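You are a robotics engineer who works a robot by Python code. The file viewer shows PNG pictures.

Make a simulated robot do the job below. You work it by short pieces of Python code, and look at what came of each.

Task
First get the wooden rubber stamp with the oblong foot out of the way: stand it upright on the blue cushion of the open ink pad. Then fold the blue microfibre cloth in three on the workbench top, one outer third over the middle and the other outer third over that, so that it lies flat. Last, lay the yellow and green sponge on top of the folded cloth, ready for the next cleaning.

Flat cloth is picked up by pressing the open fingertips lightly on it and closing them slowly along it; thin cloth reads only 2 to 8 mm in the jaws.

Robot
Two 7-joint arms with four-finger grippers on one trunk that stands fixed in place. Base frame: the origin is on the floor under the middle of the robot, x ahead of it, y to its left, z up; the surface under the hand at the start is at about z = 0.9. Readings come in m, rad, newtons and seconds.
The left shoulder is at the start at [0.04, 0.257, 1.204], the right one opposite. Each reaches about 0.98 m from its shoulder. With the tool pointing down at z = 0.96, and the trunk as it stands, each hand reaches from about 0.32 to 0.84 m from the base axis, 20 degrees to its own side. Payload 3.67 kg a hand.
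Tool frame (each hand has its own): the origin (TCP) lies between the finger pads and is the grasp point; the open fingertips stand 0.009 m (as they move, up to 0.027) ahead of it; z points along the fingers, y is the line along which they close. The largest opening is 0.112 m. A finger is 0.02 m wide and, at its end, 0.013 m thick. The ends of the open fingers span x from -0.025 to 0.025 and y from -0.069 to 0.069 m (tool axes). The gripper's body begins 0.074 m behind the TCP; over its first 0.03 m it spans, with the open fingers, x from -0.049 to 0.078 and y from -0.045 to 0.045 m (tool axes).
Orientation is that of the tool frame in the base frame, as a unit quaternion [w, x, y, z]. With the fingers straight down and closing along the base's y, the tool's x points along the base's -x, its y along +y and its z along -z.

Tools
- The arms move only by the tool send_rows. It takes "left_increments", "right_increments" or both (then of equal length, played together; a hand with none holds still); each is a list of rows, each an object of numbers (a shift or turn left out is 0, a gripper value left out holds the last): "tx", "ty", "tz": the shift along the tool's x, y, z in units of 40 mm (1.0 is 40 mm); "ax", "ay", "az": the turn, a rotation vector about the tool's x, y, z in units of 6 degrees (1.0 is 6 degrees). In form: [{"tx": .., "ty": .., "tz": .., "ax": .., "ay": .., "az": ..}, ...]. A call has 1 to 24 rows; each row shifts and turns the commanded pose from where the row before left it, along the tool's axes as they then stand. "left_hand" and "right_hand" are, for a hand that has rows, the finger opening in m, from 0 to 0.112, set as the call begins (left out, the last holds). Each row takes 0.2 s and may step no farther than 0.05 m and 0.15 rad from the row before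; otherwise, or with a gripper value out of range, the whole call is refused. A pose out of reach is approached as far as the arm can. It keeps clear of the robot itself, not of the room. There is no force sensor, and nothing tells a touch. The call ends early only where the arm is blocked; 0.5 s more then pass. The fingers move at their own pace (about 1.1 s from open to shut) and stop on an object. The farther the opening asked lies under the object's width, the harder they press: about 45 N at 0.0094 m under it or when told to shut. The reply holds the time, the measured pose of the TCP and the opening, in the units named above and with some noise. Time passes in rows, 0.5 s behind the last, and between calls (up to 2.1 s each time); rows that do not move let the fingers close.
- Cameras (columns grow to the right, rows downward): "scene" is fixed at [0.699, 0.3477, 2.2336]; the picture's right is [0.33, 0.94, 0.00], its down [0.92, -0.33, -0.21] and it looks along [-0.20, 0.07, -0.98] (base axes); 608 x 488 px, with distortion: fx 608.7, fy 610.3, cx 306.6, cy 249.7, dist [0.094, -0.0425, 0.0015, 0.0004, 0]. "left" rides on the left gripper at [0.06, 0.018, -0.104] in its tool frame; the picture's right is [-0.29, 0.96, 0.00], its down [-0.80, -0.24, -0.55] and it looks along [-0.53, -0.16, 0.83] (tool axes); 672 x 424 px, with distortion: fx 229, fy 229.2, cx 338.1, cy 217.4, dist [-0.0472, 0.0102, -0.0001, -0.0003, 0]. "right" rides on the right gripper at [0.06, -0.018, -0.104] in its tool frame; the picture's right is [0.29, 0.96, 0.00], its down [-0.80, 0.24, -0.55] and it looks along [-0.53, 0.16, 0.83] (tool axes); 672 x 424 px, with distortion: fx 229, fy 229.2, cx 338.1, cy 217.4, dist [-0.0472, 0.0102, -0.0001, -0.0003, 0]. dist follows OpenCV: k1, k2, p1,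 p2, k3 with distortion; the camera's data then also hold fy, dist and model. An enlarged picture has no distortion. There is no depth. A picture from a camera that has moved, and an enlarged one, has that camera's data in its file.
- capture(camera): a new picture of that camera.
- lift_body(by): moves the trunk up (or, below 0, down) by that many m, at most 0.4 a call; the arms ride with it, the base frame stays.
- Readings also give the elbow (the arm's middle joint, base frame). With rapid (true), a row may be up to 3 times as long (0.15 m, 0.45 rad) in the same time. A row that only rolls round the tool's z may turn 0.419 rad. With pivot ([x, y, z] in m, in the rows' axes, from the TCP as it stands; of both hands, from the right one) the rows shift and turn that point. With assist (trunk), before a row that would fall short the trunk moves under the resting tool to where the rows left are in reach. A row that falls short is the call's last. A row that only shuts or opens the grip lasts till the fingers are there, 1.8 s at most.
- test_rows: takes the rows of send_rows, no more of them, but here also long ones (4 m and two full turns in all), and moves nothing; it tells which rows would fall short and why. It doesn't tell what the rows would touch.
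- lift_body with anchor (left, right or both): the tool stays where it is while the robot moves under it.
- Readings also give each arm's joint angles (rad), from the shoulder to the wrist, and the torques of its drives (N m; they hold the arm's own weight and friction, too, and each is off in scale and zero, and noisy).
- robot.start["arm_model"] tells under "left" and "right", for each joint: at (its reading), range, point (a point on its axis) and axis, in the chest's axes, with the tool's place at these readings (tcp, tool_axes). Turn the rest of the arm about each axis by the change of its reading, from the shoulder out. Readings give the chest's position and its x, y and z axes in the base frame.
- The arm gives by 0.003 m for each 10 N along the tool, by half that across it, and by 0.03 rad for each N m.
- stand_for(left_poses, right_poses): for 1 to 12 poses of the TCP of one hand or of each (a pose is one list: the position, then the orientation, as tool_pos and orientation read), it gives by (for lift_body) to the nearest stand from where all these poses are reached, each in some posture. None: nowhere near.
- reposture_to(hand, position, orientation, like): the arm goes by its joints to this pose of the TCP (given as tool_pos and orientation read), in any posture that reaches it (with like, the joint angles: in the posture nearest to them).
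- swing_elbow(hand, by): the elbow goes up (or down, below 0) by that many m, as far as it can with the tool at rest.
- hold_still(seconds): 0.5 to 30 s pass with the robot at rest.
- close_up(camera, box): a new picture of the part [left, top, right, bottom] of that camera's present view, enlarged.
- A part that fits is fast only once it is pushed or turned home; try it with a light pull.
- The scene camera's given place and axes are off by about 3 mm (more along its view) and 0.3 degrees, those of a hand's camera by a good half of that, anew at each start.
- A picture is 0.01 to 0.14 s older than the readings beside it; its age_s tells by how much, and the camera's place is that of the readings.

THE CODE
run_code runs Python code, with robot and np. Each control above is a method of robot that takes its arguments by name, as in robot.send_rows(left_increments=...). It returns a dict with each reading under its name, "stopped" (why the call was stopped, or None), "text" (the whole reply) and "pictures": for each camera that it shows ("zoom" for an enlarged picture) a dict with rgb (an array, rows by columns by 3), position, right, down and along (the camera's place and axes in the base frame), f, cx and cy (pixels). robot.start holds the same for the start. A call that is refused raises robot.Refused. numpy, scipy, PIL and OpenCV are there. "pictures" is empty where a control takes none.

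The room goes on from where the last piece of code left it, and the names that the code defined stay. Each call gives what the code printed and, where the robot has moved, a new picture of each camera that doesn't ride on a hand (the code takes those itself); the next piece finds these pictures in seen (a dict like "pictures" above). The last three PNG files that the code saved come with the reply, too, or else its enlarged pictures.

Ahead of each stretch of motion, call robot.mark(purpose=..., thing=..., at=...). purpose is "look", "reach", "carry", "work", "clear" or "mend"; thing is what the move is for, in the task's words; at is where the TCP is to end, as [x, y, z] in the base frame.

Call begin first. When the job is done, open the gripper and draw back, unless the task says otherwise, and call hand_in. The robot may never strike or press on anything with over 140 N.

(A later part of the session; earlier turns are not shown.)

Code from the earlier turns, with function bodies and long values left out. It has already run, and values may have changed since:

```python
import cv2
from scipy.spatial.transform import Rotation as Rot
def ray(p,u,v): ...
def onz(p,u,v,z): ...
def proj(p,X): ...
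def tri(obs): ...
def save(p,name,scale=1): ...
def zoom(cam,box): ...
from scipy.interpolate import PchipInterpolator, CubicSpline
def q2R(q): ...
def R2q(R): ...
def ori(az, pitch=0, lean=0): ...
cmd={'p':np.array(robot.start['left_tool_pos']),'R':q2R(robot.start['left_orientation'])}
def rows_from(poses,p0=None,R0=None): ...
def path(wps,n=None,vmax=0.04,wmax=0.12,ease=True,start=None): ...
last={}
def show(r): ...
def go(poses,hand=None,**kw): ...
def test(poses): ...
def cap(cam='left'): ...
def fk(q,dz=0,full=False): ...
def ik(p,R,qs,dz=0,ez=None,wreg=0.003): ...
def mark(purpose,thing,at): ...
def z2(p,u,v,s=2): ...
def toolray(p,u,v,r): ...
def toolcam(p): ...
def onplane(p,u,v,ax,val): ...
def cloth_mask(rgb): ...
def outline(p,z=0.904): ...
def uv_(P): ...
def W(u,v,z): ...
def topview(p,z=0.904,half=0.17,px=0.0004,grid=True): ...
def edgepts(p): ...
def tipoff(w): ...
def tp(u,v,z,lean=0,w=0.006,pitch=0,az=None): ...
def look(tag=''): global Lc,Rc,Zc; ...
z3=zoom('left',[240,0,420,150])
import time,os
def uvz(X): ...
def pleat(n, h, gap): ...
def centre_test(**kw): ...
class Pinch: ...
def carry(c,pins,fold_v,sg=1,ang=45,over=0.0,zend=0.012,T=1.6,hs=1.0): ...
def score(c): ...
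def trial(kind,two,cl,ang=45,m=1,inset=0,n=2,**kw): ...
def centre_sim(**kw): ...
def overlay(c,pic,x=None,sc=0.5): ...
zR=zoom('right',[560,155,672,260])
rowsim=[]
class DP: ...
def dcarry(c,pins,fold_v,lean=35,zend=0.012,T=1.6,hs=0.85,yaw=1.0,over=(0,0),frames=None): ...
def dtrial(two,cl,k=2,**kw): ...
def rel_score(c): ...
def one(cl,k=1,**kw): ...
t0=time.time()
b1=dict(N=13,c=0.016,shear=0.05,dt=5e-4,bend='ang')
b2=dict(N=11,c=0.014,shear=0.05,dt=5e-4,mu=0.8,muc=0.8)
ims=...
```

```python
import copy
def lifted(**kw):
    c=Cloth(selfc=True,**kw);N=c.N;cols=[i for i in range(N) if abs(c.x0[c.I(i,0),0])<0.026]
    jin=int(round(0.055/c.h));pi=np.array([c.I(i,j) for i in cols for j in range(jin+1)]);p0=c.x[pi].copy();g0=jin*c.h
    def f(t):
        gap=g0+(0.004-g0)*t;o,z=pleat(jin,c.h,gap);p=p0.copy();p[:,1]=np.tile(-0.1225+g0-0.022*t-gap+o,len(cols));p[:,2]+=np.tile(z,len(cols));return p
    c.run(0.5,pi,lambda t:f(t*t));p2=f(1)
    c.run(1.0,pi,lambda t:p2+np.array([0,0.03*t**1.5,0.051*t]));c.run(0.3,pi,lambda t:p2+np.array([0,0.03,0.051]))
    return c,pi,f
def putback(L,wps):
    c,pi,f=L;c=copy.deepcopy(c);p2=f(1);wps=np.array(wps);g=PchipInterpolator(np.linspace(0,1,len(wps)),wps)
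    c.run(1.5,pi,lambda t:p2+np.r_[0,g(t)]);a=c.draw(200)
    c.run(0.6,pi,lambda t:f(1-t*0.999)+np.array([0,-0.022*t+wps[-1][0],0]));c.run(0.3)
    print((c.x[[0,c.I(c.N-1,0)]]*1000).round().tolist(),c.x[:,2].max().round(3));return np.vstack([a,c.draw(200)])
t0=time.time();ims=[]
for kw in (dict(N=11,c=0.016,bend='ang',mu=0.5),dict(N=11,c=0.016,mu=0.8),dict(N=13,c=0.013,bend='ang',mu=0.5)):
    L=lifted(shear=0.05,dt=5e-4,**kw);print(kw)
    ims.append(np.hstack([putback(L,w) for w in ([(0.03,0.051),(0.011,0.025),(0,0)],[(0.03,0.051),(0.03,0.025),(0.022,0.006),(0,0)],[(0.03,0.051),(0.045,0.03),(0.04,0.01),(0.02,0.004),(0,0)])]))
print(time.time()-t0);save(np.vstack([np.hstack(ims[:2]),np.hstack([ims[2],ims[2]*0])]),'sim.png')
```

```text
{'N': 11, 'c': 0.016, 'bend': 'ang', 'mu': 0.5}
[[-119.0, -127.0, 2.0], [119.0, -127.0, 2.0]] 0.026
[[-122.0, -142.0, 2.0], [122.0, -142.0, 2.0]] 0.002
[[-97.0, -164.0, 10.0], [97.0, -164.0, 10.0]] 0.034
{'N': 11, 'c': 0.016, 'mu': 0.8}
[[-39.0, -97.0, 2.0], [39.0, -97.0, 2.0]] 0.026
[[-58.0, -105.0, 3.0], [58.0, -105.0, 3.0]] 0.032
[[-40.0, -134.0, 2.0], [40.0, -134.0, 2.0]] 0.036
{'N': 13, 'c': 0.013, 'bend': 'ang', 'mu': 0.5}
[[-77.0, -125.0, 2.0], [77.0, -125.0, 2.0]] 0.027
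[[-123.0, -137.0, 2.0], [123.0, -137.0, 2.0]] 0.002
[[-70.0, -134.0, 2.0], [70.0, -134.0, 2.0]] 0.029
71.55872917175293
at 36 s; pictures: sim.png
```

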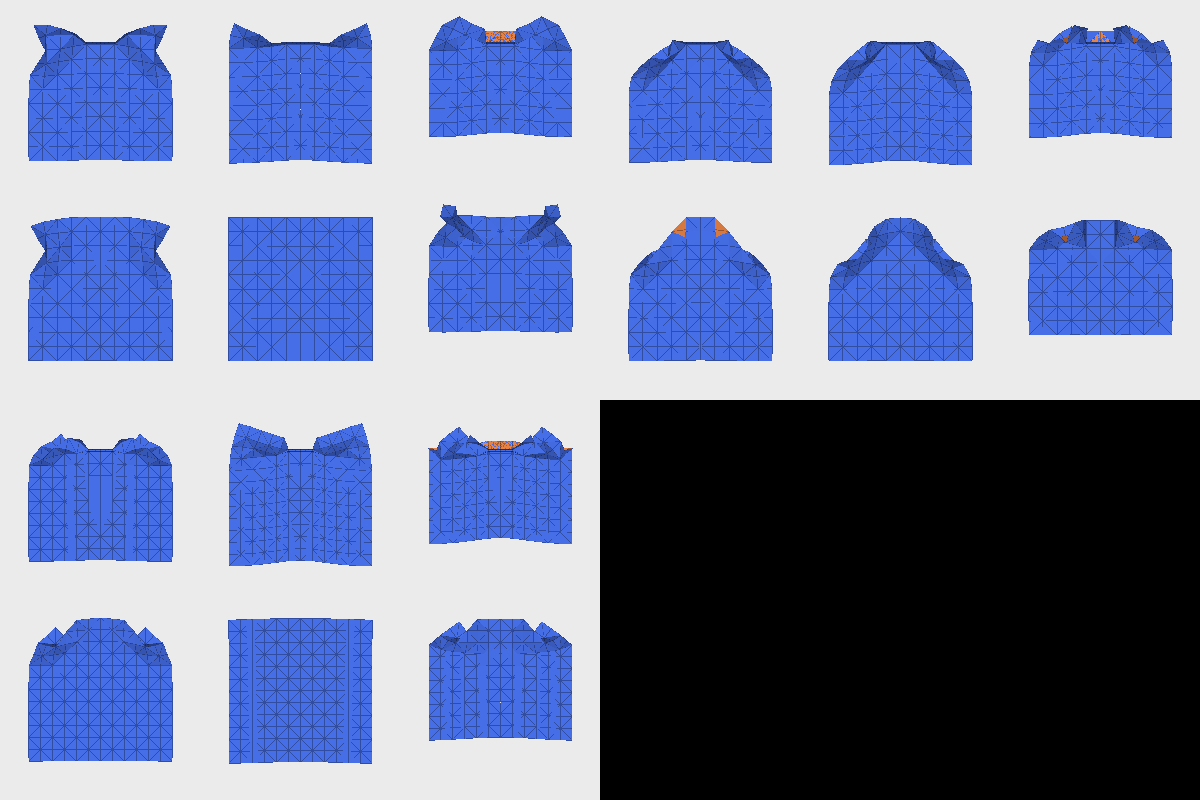

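```python
def putback(L,wps):
    c,pi,f=L;c=copy.deepcopy(c);p2=f(1);wps=np.array(wps,float);g=PchipInterpolator(np.linspace(0,1,len(wps)),wps);o=np.array([0,-0.0935,0.0017])
    def h(t):
        a=g(t);q=Rot.from_euler('x',-a[2],degrees=True).apply(p2-o)+o+np.r_[0,a[:2]];q[:,2]=np.maximum(q[:,2],0.0017);return q
    c.run(1.5,pi,h);a=c.draw(150)
    c.run(0.5,pi,lambda t:f(1-t*0.999)+np.array([0,-0.022*t+wps[-1][0],0]));c.run(0.2)
    print((c.x[[0,c.I(c.N-1,0)]]*1000).round().tolist(),c.x[:,2].max().round(3));return np.vstack([a,c.draw(150)])
t0=time.time();ims=[]
for kw in (dict(N=11,c=0.016,bend='ang',mu=0.8),dict(N=11,c=0.016,mu=0.8),dict(N=11,c=0.018,mu=0.5),dict(N=13,c=0.013,bend='ang',mu=0.8)):
    L=lifted(shear=0.05,dt=5e-4,**kw);print(kw)
    ims.append(np.hstack([putback(L,w) for w in ([(0.03,0.051,0),(0.03,0.025,0),(0.022,0.006,0),(0,0,0)],[(0.03,0.051,0),(0.035,0.04,30),(0.03,0.015,35),(0.015,0.006,25),(0,0,0)],[(0.03,0.051,0),(0.03,0.03,20),(0.025,0.01,20),(0,0,0)])]))
print(time.time()-t0);save(np.vstack([np.hstack(ims[:2]),np.hstack(ims[2:])]),'sim.png')
```

```text
{'N': 11, 'c': 0.016, 'bend': 'ang', 'mu': 0.8}
[[-123.0, -140.0, 2.0], [123.0, -140.0, 2.0]] 0.002
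[[-123.0, -138.0, 2.0], [123.0, -138.0, 2.0]] 0.002
[[-122.0, -138.0, 2.0], [122.0, -138.0, 2.0]] 0.002
{'N': 11, 'c': 0.016, 'mu': 0.8}
[[-59.0, -105.0, 3.0], [59.0, -105.0, 3.0]] 0.033
[[-104.0, -116.0, 2.0], [104.0, -116.0, 2.0]] 0.033
[[-56.0, -113.0, 2.0], [56.0, -113.0, 2.0]] 0.034
{'N': 11, 'c': 0.018, 'mu': 0.5}
[[-73.0, -93.0, 2.0], [73.0, -93.0, 2.0]] 0.005
[[-67.0, -112.0, 2.0], [67.0, -112.0, 2.0]] 0.033
[[-73.0, -106.0, 2.0], [73.0, -106.0, 2.0]] 0.02
{'N': 13, 'c': 0.013, 'bend': 'ang', 'mu': 0.8}
[[-92.0, -134.0, 2.0], [92.0, -134.0, 2.0]] 0.021
[[-80.0, -115.0, 2.0], [80.0, -115.0, 2.0]] 0.027
[[-80.0, -115.0, 2.0], [80.0, -115.0, 2.0]] 0.027
103.91720509529114
at 36 s; pictures: sim.png
```

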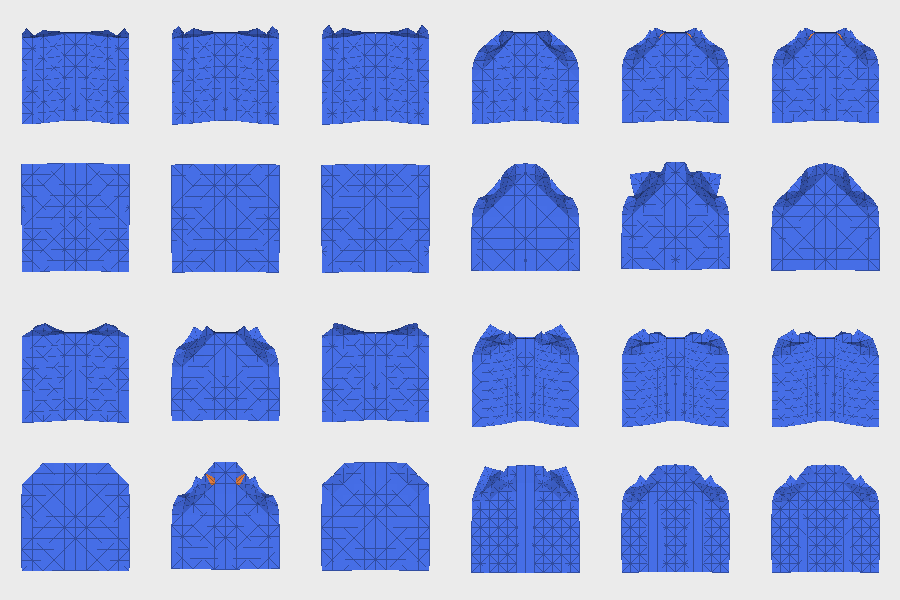

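```python
e_=tp(0.003,-0.058,0.918,15)
mark('mend','blue microfibre cloth',e_[0])
go(path([tp(0.003,-0.055,0.936,14),e_],n=6))
look()
```

```text
t 37.3 stopped None pos [0.5297 0.6243 0.9428] err mm [-1.3 -0.9  0.4] rot err deg [-0.16 -0.02  0.13] w 0.0046
   q [1.532, 1.269, -1.623, 1.319, 1.468, -1.712, 1.119] tau [21.37, 1.93, 9.7, 0.14, -0.27, -0.47, 0.08] elbow [0.1733, 0.581, 1.1972] chest z 1.2027
at 37 s; pictures: scene, l.png, top.png, r.png
```

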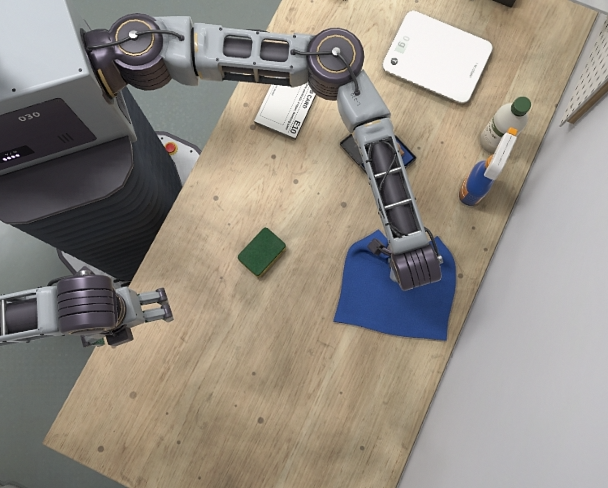

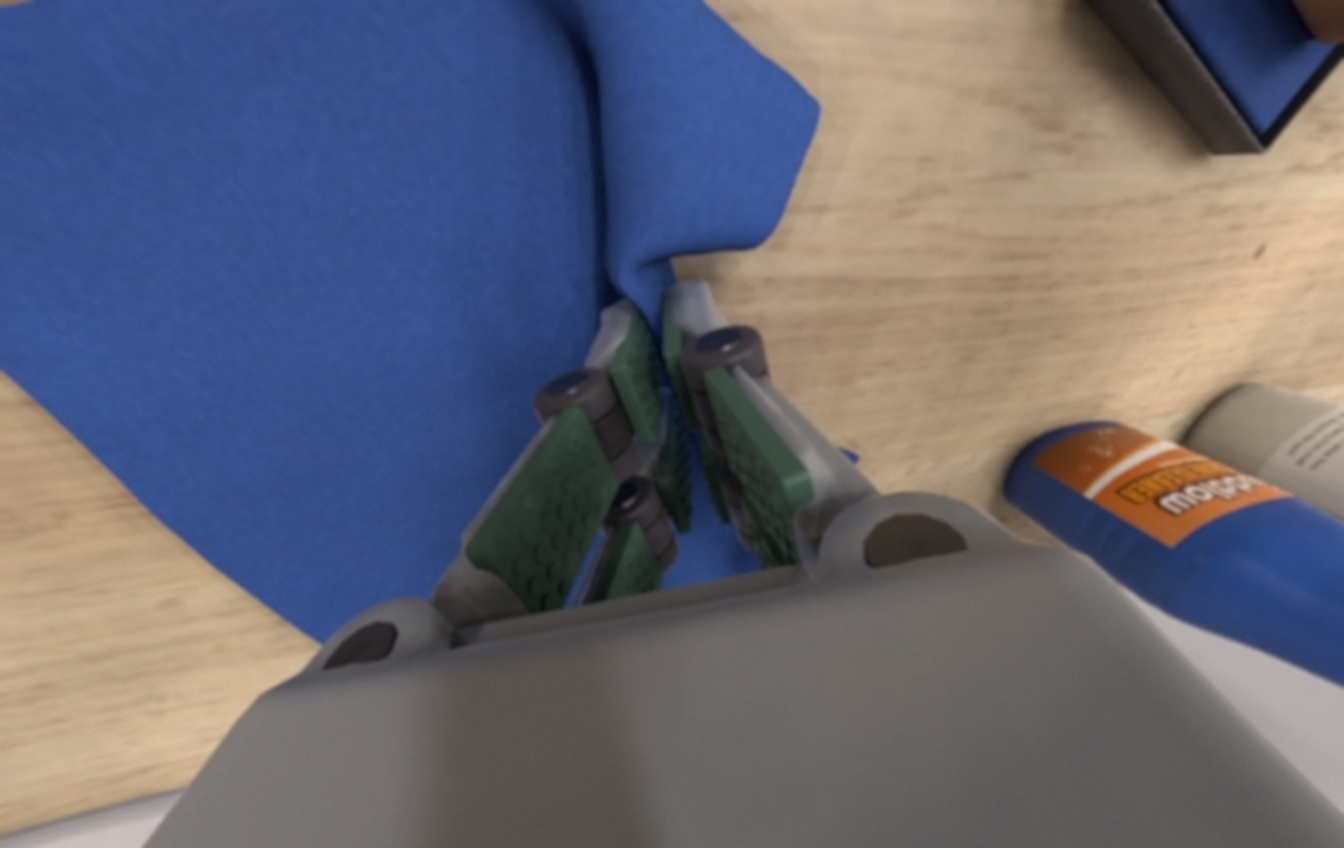

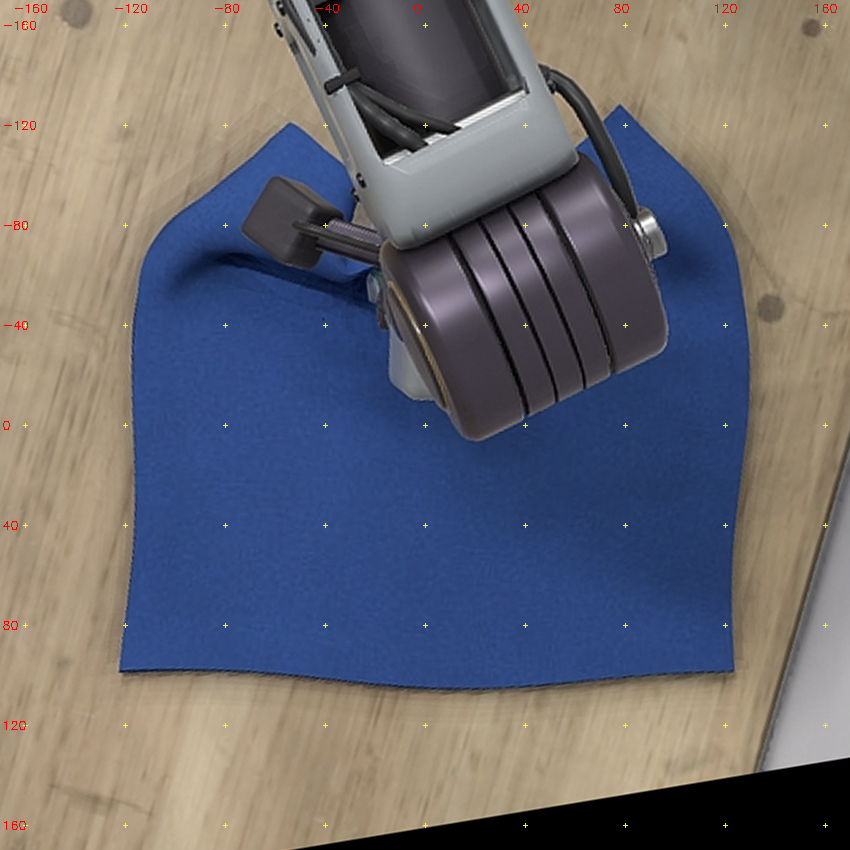

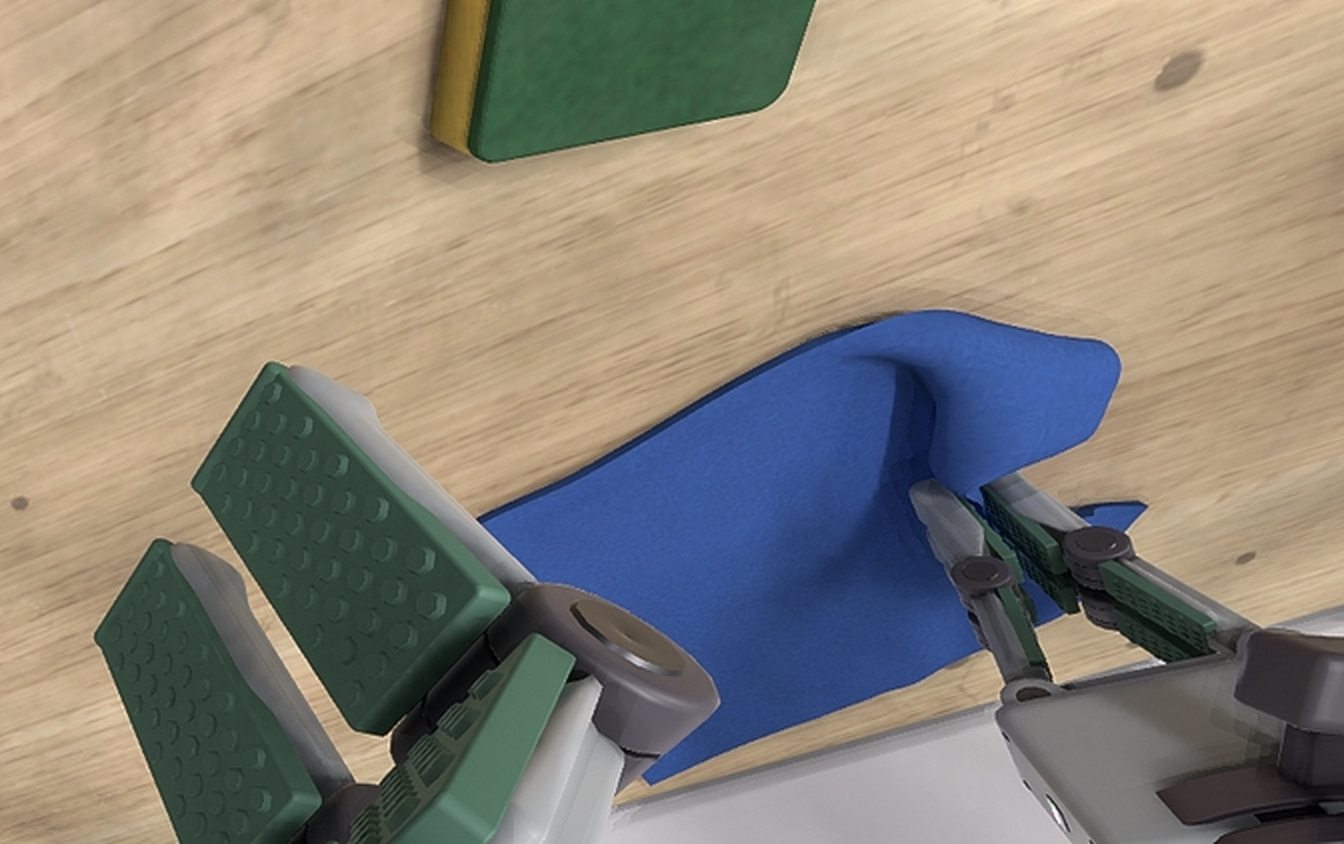

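```python
e_=tp(0.003,-0.088,0.9045,0)
mark('mend','blue microfibre cloth',e_[0])
go(path([tp(0.003,-0.068,0.911,8),e_],n=6))
look()
```

```text
t 38.9 stopped None pos [0.4983 0.6401 0.9336] err mm [-0.7 -2.7  3.9] rot err deg [-0.   -0.   -0.06] w 0.0046
   q [1.482, 1.497, -1.583, 1.494, 1.571, -1.468, 1.063] tau [13.11, 4.31, 8.51, -1.35, -0.22, -0.32, 0.0] elbow [0.0975, 0.6039, 1.1983] chest z 1.2018
at 39 s; pictures: scene, l.png, top.png, r.png
```

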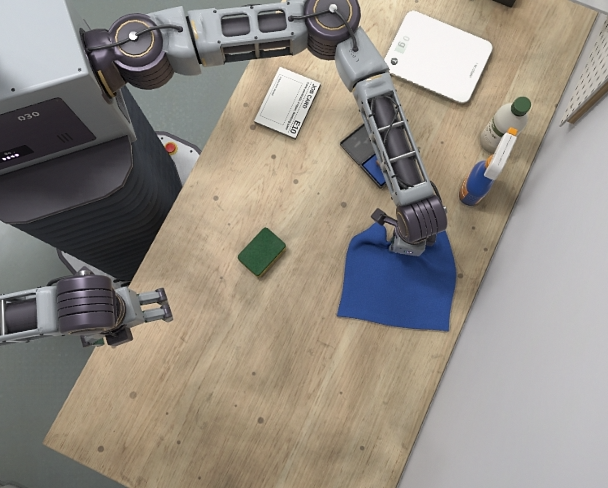

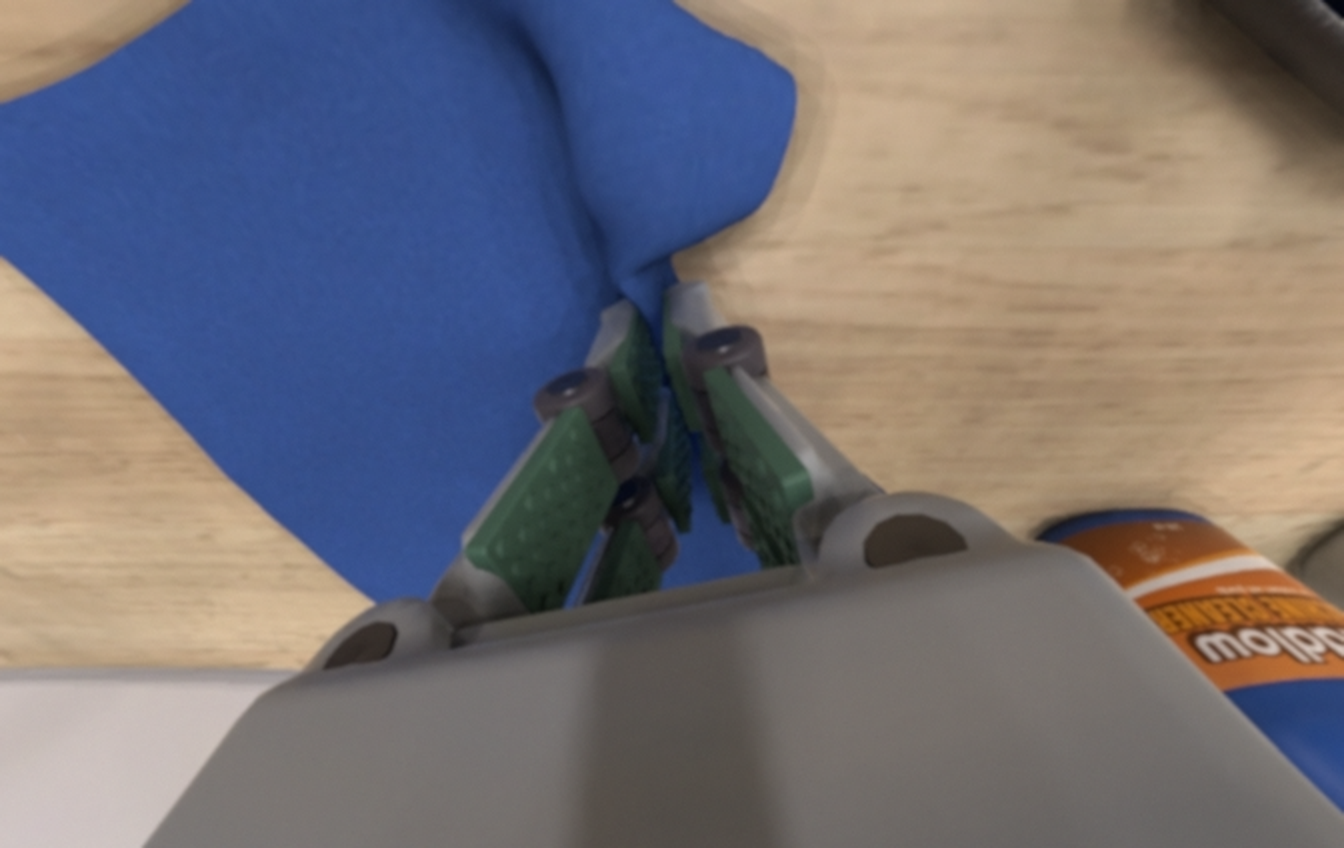

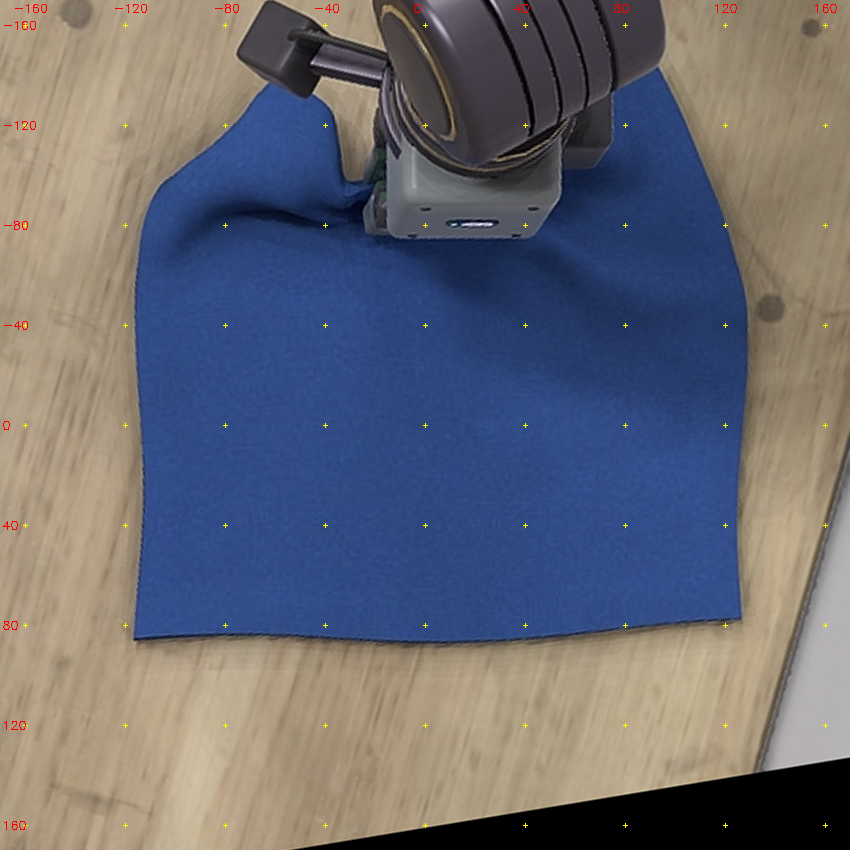

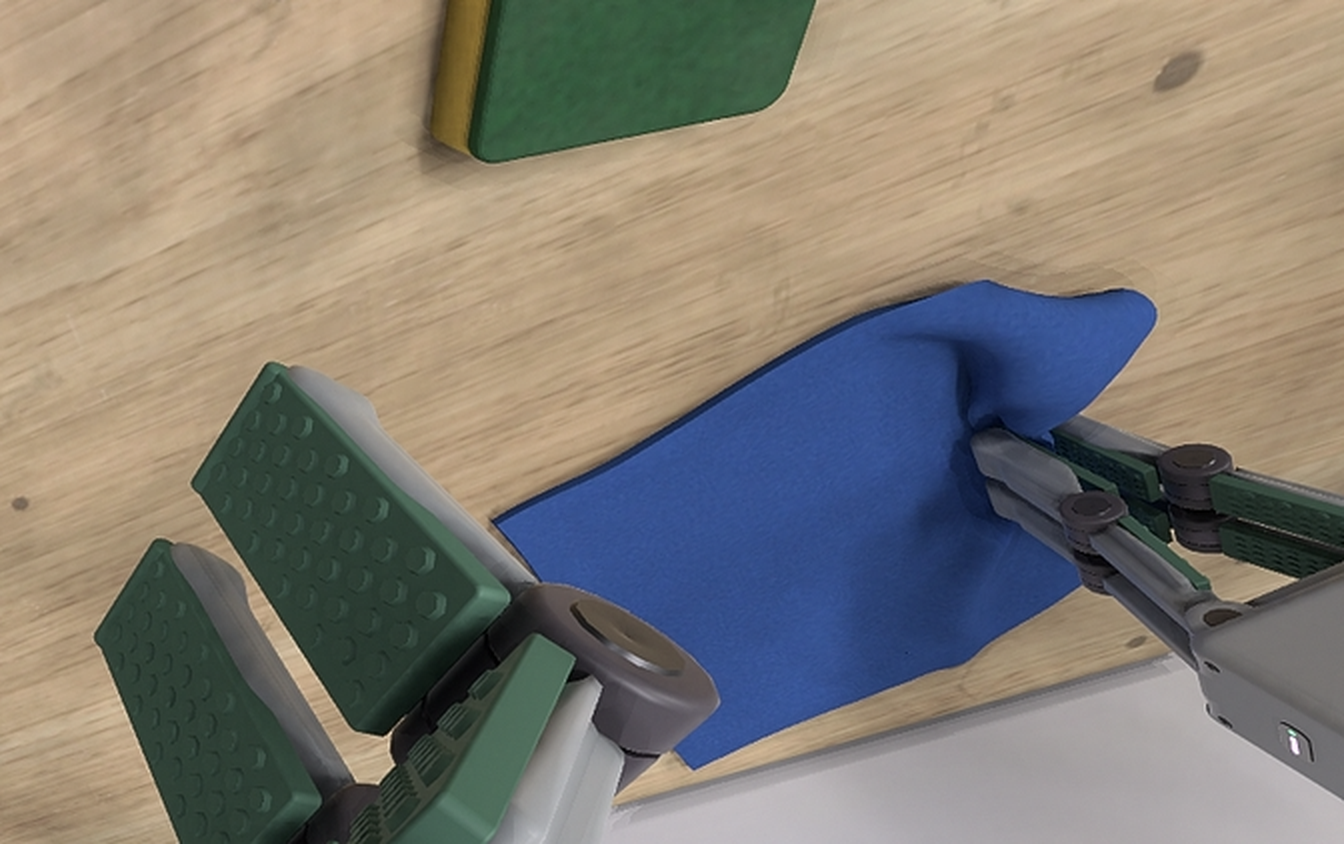

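```python
e_=tp(0.003,-0.112,0.9040,0)
mark('mend','blue microfibre cloth',e_[0])
go([tp(0.003,-0.088,0.913),tp(0.003,-0.094,0.917),tp(0.003,-0.104,0.915),tp(0.003,-0.111,0.909),e_])
e_=tp(0.003,-0.136,0.9040,0,w=0.05)
mark('mend','blue microfibre cloth',e_[0])
go([tp(0.003,-0.124,0.9040,w=0.03)],hand=0.028)
go([e_],hand=0.054)
look()
```

```text
t 40.4 stopped None pos [0.4755 0.6536 0.9319] err mm [-2.5 -0.8  2.7] rot err deg [0.14 0.22 0.04] w 0.0046
   q [1.468, 1.555, -1.576, 1.529, 1.571, -1.464, 1.042] tau [13.27, 4.44, 9.49, -0.2, 0.04, -0.05, 0.01] elbow [0.077, 0.6063, 1.2007] chest z 1.2018
t 41.3 stopped None pos [0.4665 0.6599 0.932 ] err mm [-1.  -0.3  1. ] rot err deg [-0.2  -0.12  0.04] w 0.0277
   q [1.464, 1.588, -1.571, 1.548, 1.576, -1.457, 1.026] tau [13.64, 4.06, 10.11, -0.39, -0.06, -0.03, 0.04] elbow [0.0642, 0.6099, 1.1995] chest z 1.2026
t 42.1 stopped None pos [0.4564 0.6653 0.9325] err mm [-0.6 -0.7  2.2] rot err deg [-0.35 -0.08  0.04] w 0.0536
   q [1.457, 1.614, -1.571, 1.557, 1.58, -1.454, 1.011] tau [13.45, 3.5, 10.46, -0.31, -0.08, -0.04, 0.05] elbow [0.0564, 0.6088, 1.1996] chest z 1.2026
at 42 s; pictures: scene, l.png, top.png, r.png
```

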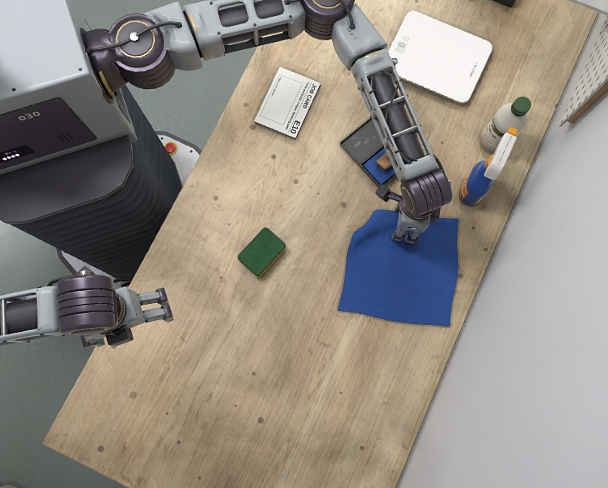

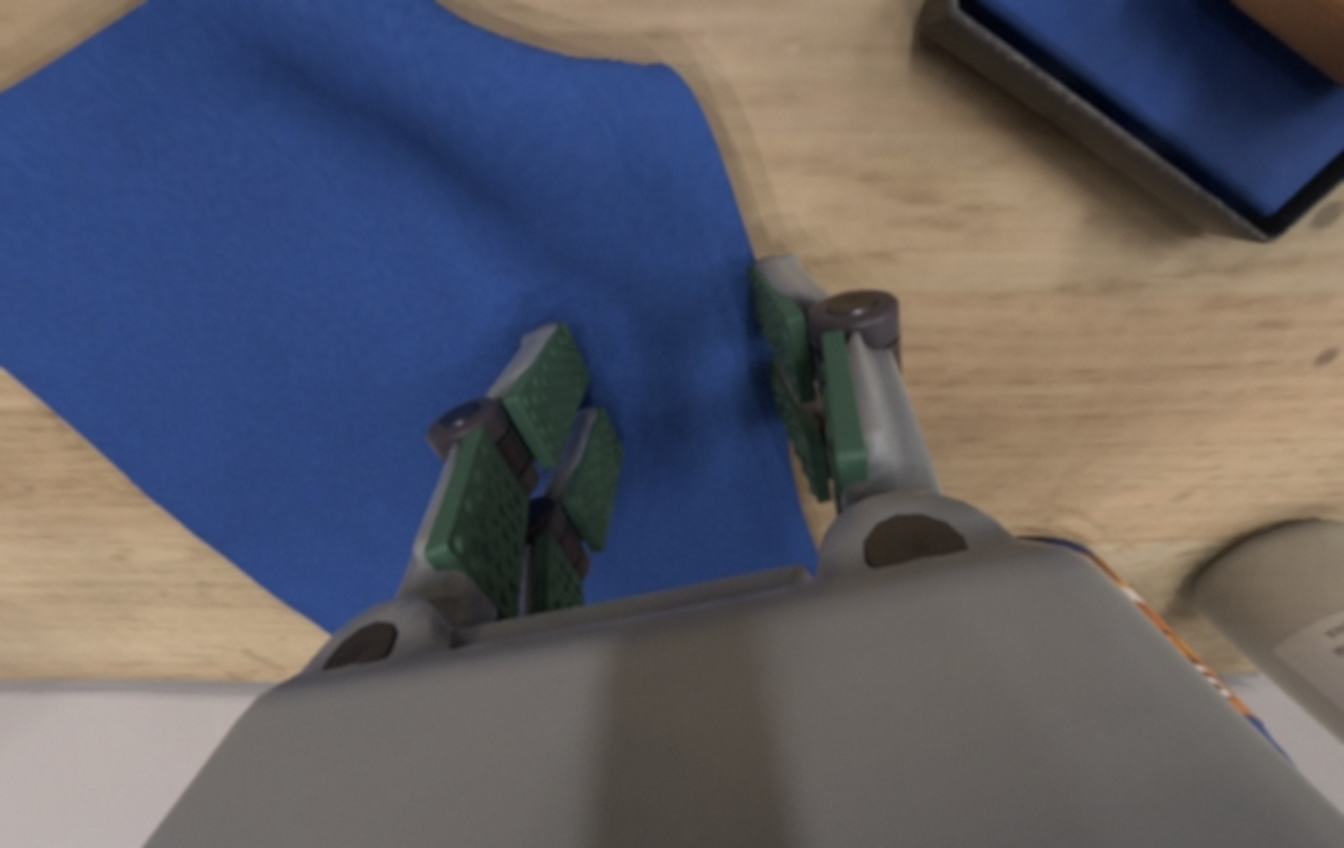

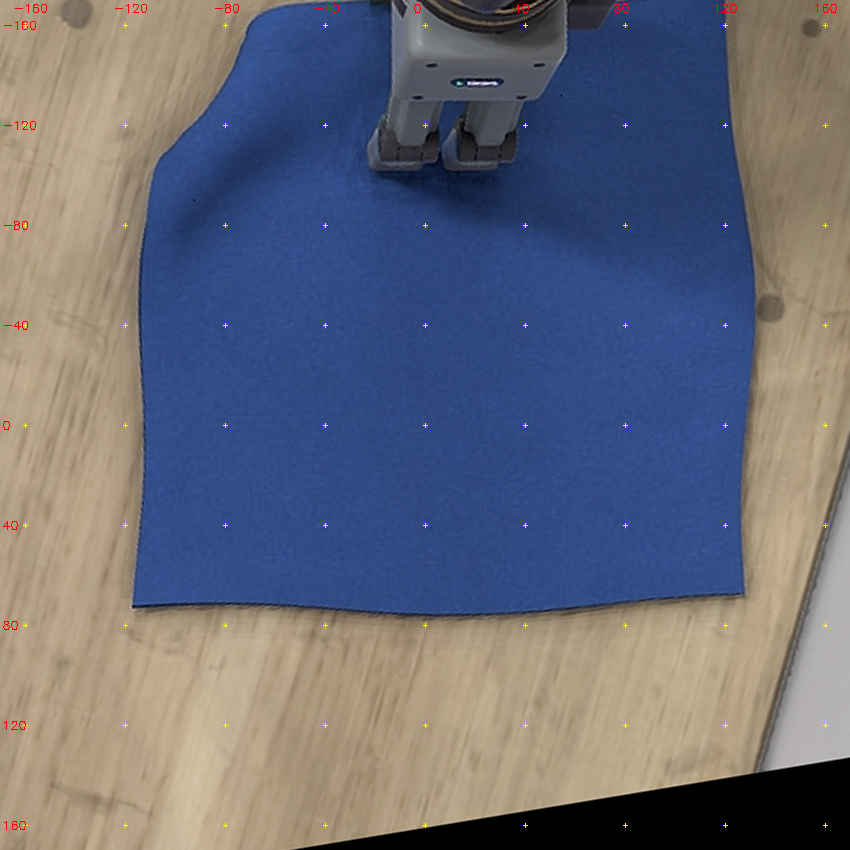

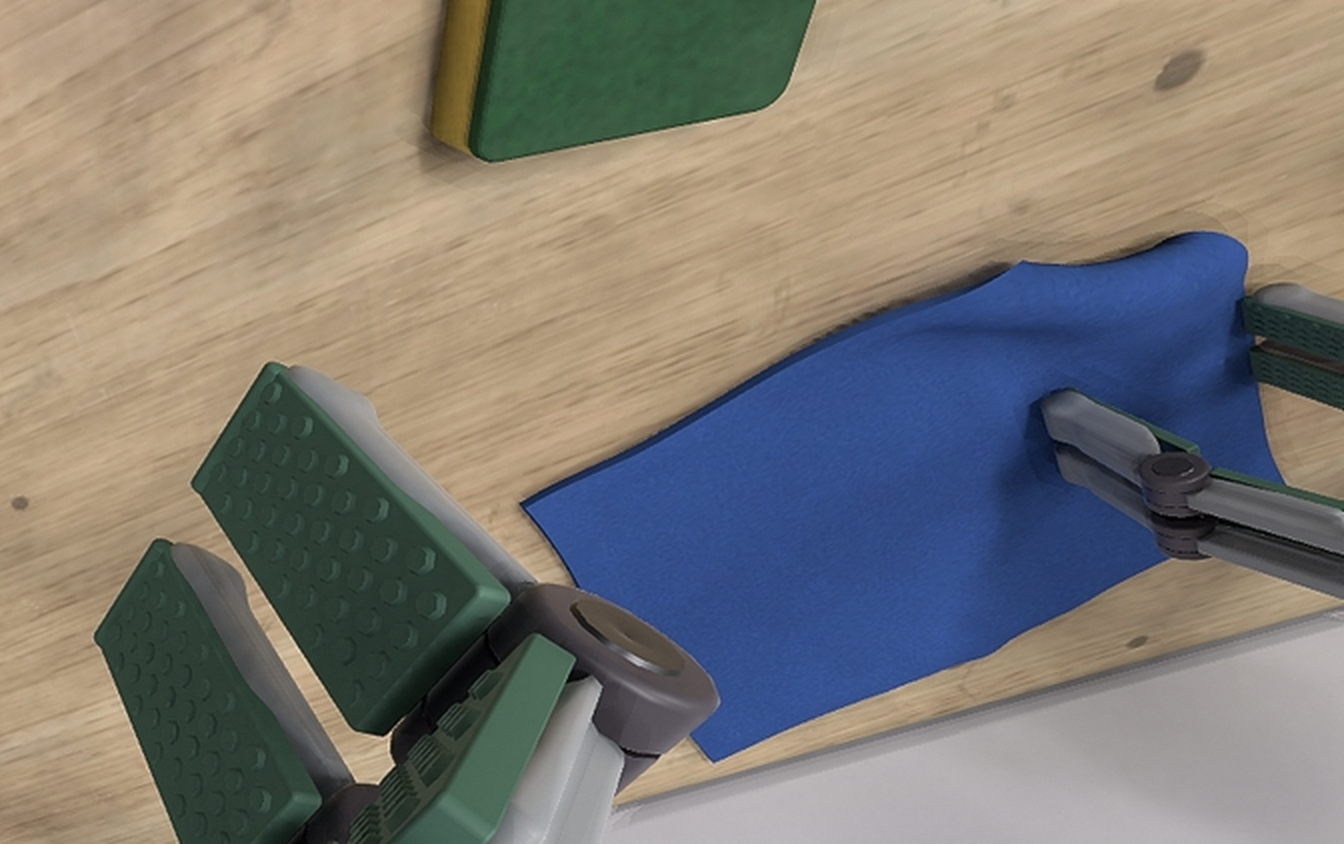

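```python
cmdR={'p':np.array(robot.start['right_tool_pos']),'R':q2R(robot.start['right_orientation'])}
def show2(r):
    for h,c in (('left',cmd),('right',cmdR)):
        p=np.array(r[h+'_tool_pos']);R=q2R(r[h+'_orientation'])
        print(h,'t',r['time'],'stop',r['stopped'],'pos',p,'err',np.round((p-c['p'])*1000,1),'rot',np.round(np.degrees((R*c['R'].inv()).as_rotvec()),2),'w',r[h+'_grip_width'])
        print('   q',r[h+'_joint angles'],'tau',r[h+'_joint torques'][:4],'elbow',r[h+'_elbow'])
def go2(L,R,wl=None,wr=None,**kw):
    if wl is not None: kw['left_hand']=float(wl)
    if wr is not None: kw['right_hand']=float(wr)
    r=robot.send_rows(left_increments=rows_from(L),right_increments=rows_from(R,cmdR['p'],cmdR['R']),**kw)
    cmd['p'],cmd['R']=np.array(L[-1][0]),L[-1][1];cmdR['p'],cmdR['R']=np.array(R[-1][0]),R[-1][1]
    last['r']=r;show2(r)
    if r['stopped']: print(r['text'])
    return r
def test2(L,R):
    r=robot.test_rows(left_increments=rows_from(L),right_increments=rows_from(R,cmdR['p'],cmdR['R']));print(r['text']);return r
def tip(P,az,w=0.006,lean=0,pitch=0):
    R=ori(az,pitch,lean);return (np.array(P,float)-tipoff(w)*R.apply([0,0,1]),R)
def dirv(a): return np.array([np.cos(np.radians(a)),np.sin(np.radians(a)),0])
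c0=W(0.005,-0.051,0)
way=[(c0[0],c0[1],0),(0.60,0.505,-38),(0.655,0.365,-73),(0.64,0.235,-87),(0.585,0.135,-91.4)]
way=np.array(way);ss=np.r_[0,np.cumsum(np.linalg.norm(np.diff(way[:,:2],axis=0),axis=1))];cs_=CubicSpline(ss,way,bc_type='natural')
wt=np.ones(22);wt[:3]=[.25,.5,.8];wt[-3:]=[.8,.5,.25];tt=np.cumsum(wt)/wt.sum()*ss[-1]
DG=17.5
def dragpose(c,z=0.9018):
    P=np.array([c[0],c[1],z])+0.065*dirv(DG+c[2]);return tip(P,DG+c[2],w=0.08)
drag=[dragpose(cs_(t)) for t in tt]
sp=np.array([(0.457,0.321),(0.414,0.399),(0.404,0.292)])
for t in tt[::2]:
    c=cs_(t);P=np.array([c[:2]+0.175*dirv(DG+c[2]+90*k)[:2] for k in range(4)])
    print(c.round(3),'sponge',round(min(-cv2.pointPolygonTest(P.astype(np.float32),tuple(map(float,s)),True) for s in sp),3),'wall',round((1.403-P.sum(1).max())/1.414,3))
st=dragpose(way[0]);waitR=tip([0.60,-0.13,1.03],16,w=0.04)
L=[(st[0]+[0,0,0.02],st[1]),st]+drag[2::4]+[drag[-1]]
R=[(cmdR['p'],cmdR['R'])]*2+[waitR]*(len(L)-2)
test2(L,R)
zz=zoom('right',[600,120,672,180]);save(zz,'z1.png',1.5)
```

```text
[ 0.536  0.621 -1.927] sponge 0.129 wall 0.022
[  0.554   0.589 -11.937] sponge 0.112 wall 0.049
[  0.581   0.54  -27.238] sponge 0.094 wall 0.057
[  0.608   0.491 -42.295] sponge 0.076 wall 0.051
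[  0.633   0.44  -56.586] sponge 0.063 wall 0.06
[  0.651   0.387 -68.912] sponge 0.061 wall 0.085
[  0.658   0.331 -78.087] sponge 0.067 wall 0.124
[  0.652   0.275 -84.093] sponge 0.074 wall 0.174
[  0.634   0.221 -87.806] sponge 0.079 wall 0.229
[  0.608   0.172 -90.094] sponge 0.079 wall 0.285
[  0.589   0.141 -91.199] sponge 0.078 wall 0.323
every row is in reach
at 42 s; pictures: scene, z1.png
```

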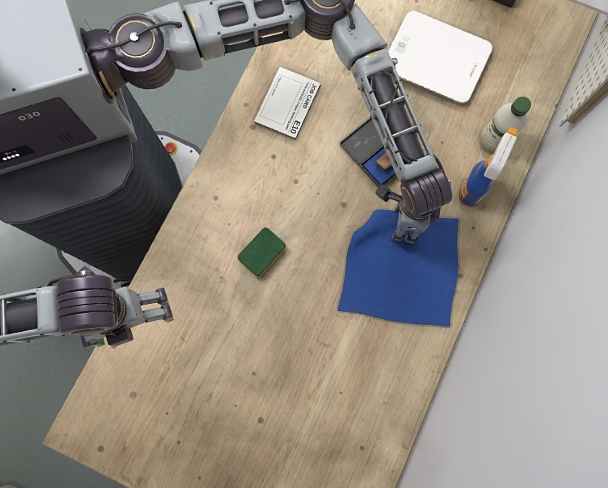

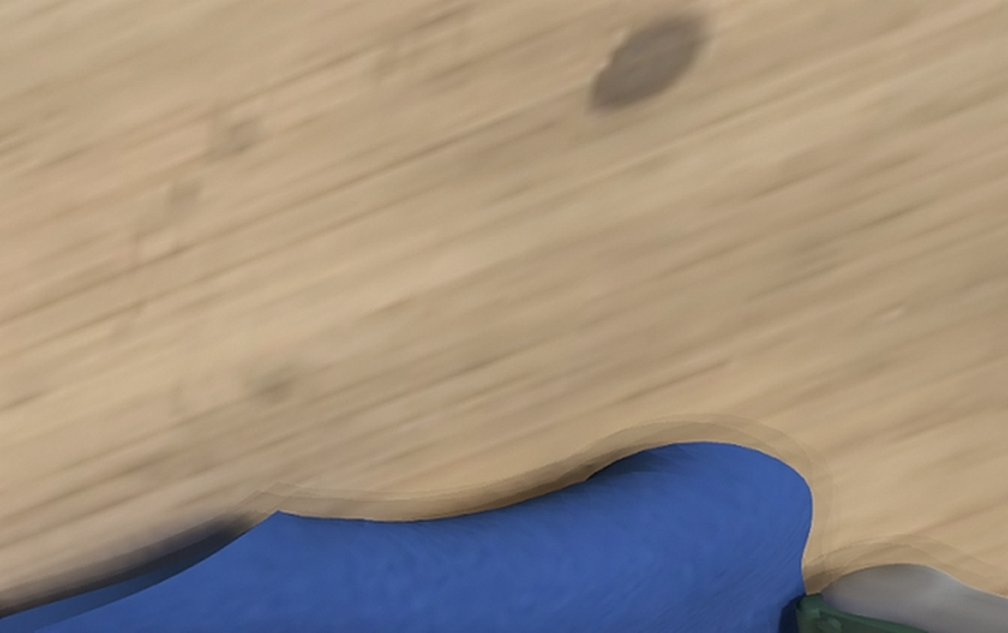

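```python
p0=cmd['p'].copy()
L=path([(p0+[0.006,0,0.022],ori(58)),((p0+st[0])/2+[0,0,0.036],ori(39)),(st[0]+[-0.003,0,0.016],ori(19)),st],n=11)
R=path([waitR],n=11,start=(cmdR['p'],cmdR['R']))
mark('mend','blue microfibre cloth',st[0])
go2(L,R,wl=0.08,wr=0.04)
zc=zoom('scene',[310,180,490,350]);save(zc,'zc.png',2)
save(cap(),'l.png',2)
```

```text
left t 45.3 stop None pos [0.5946 0.6459 0.9243] err [ 0.2 -0.4  1.1] rot [-0.15  0.21 -0.01] w 0.0797
   q [1.468, 1.199, -1.562, 1.096, 1.578, -1.475, 0.201] tau [20.3, 3.11, 8.13, -0.4] elbow [0.1963, 0.5703, 1.1912]
right t 45.3 stop None pos [ 0.5998 -0.1292  1.0584] err [-0.2  0.8  1.5] rot [ 0.05 -0.34  0.1 ] w 0.0406
   q [1.658, 0.632, -1.501, 1.59, -1.504, 1.682, -2.457] tau [20.16, -0.89, 17.67, -0.92] elbow [0.3412, -0.4387, 1.2344]
at 45 s; pictures: scene, zc.png, l.png
```

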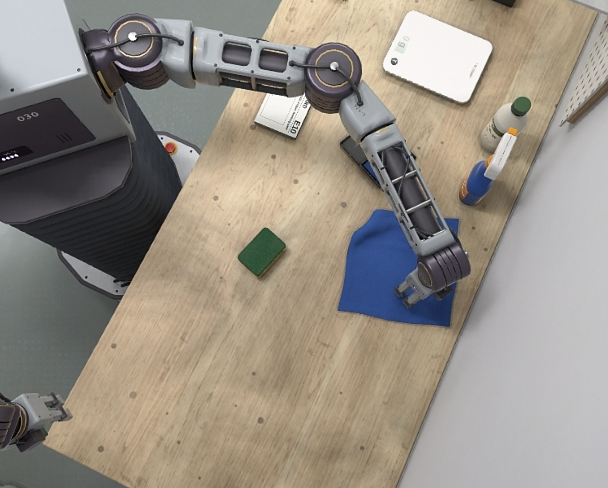

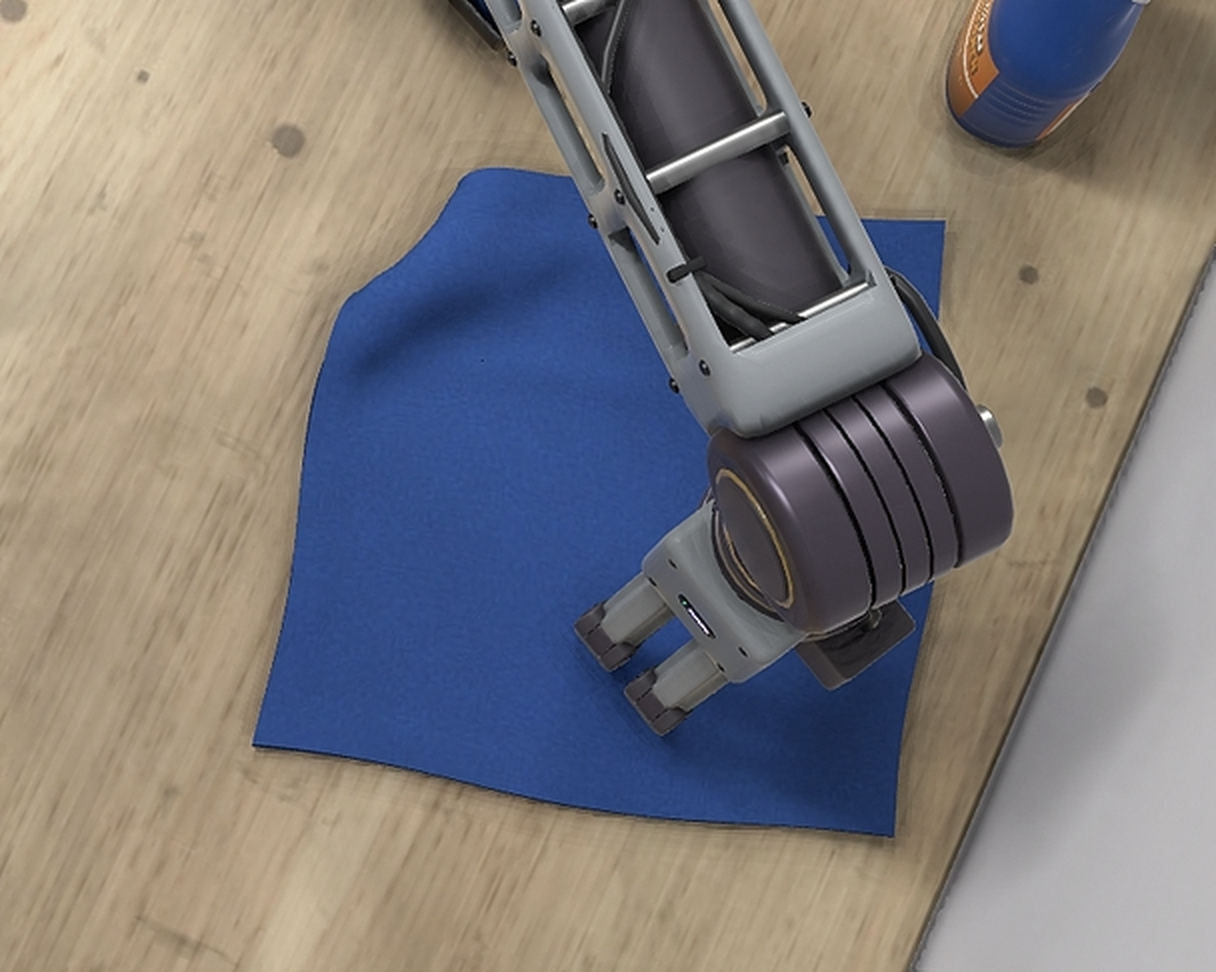

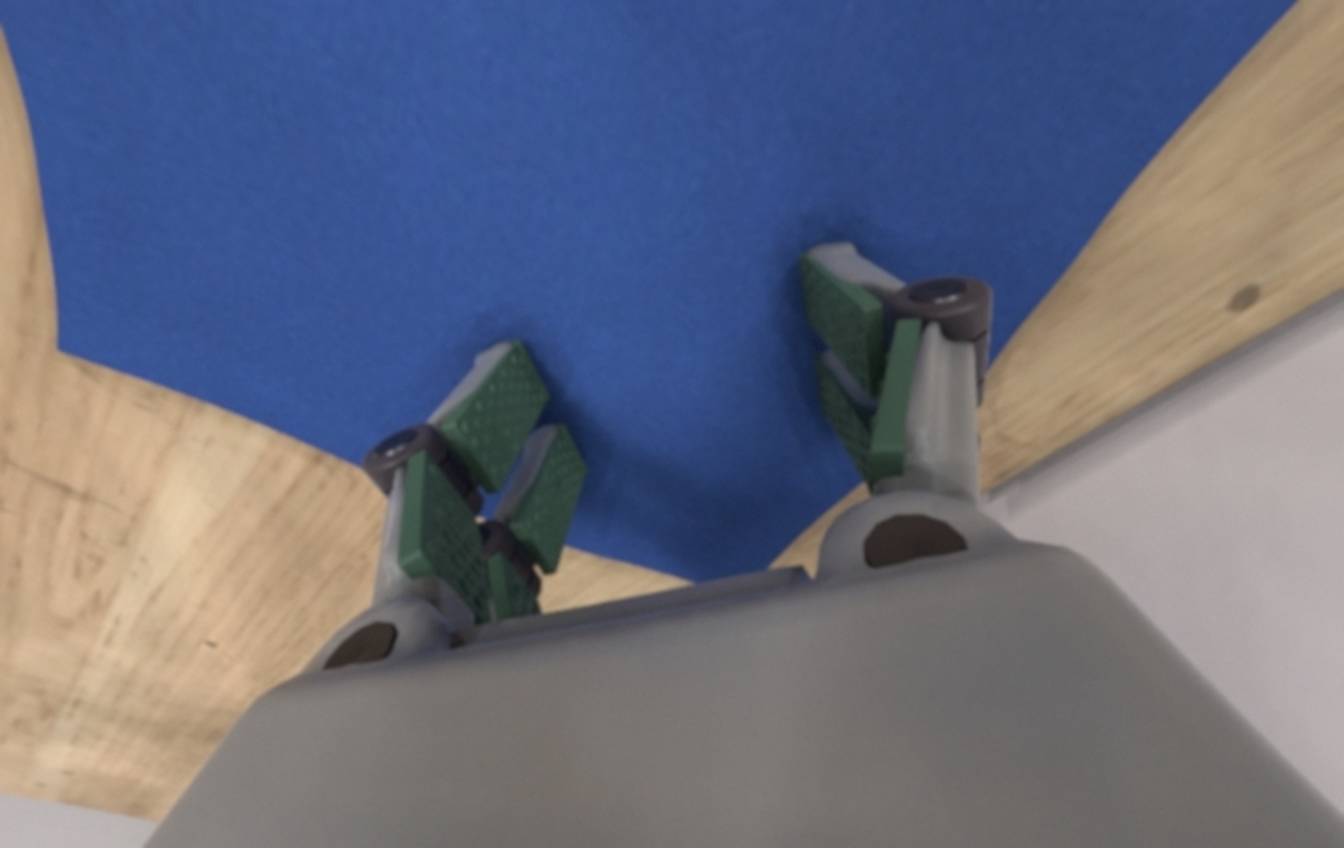

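```python
w1=np.ones(11);w1[:3]=[.25,.5,.8];w1[-2:]=[.75,.4];t1=np.cumsum(w1)/w1.sum()*ss[-1]*0.45
d1=[dragpose(cs_(t),0.9009) for t in t1]
mark('carry','blue microfibre cloth',d1[-1][0])
go(d1)
zc=zoom('scene',[280,210,470,400]);save(zc,'zc.png',2)
save(cap('right'),'r.png',2)
```

```text
t 47.9 stopped None pos [0.6879 0.3652 0.9253] err mm [-0.5 -0.6  3. ] rot err deg [ 0.15  0.06 -0.2 ] w 0.0797
   q [1.504, 0.817, -1.593, 1.22, 1.548, -1.484, -0.398] tau [26.17, -0.7, 8.8, 0.51, 0.28, 0.36, 0.0] elbow [0.3027, 0.4921, 1.1844] chest z 1.2023
at 48 s; pictures: scene, zc.png, r.png
```

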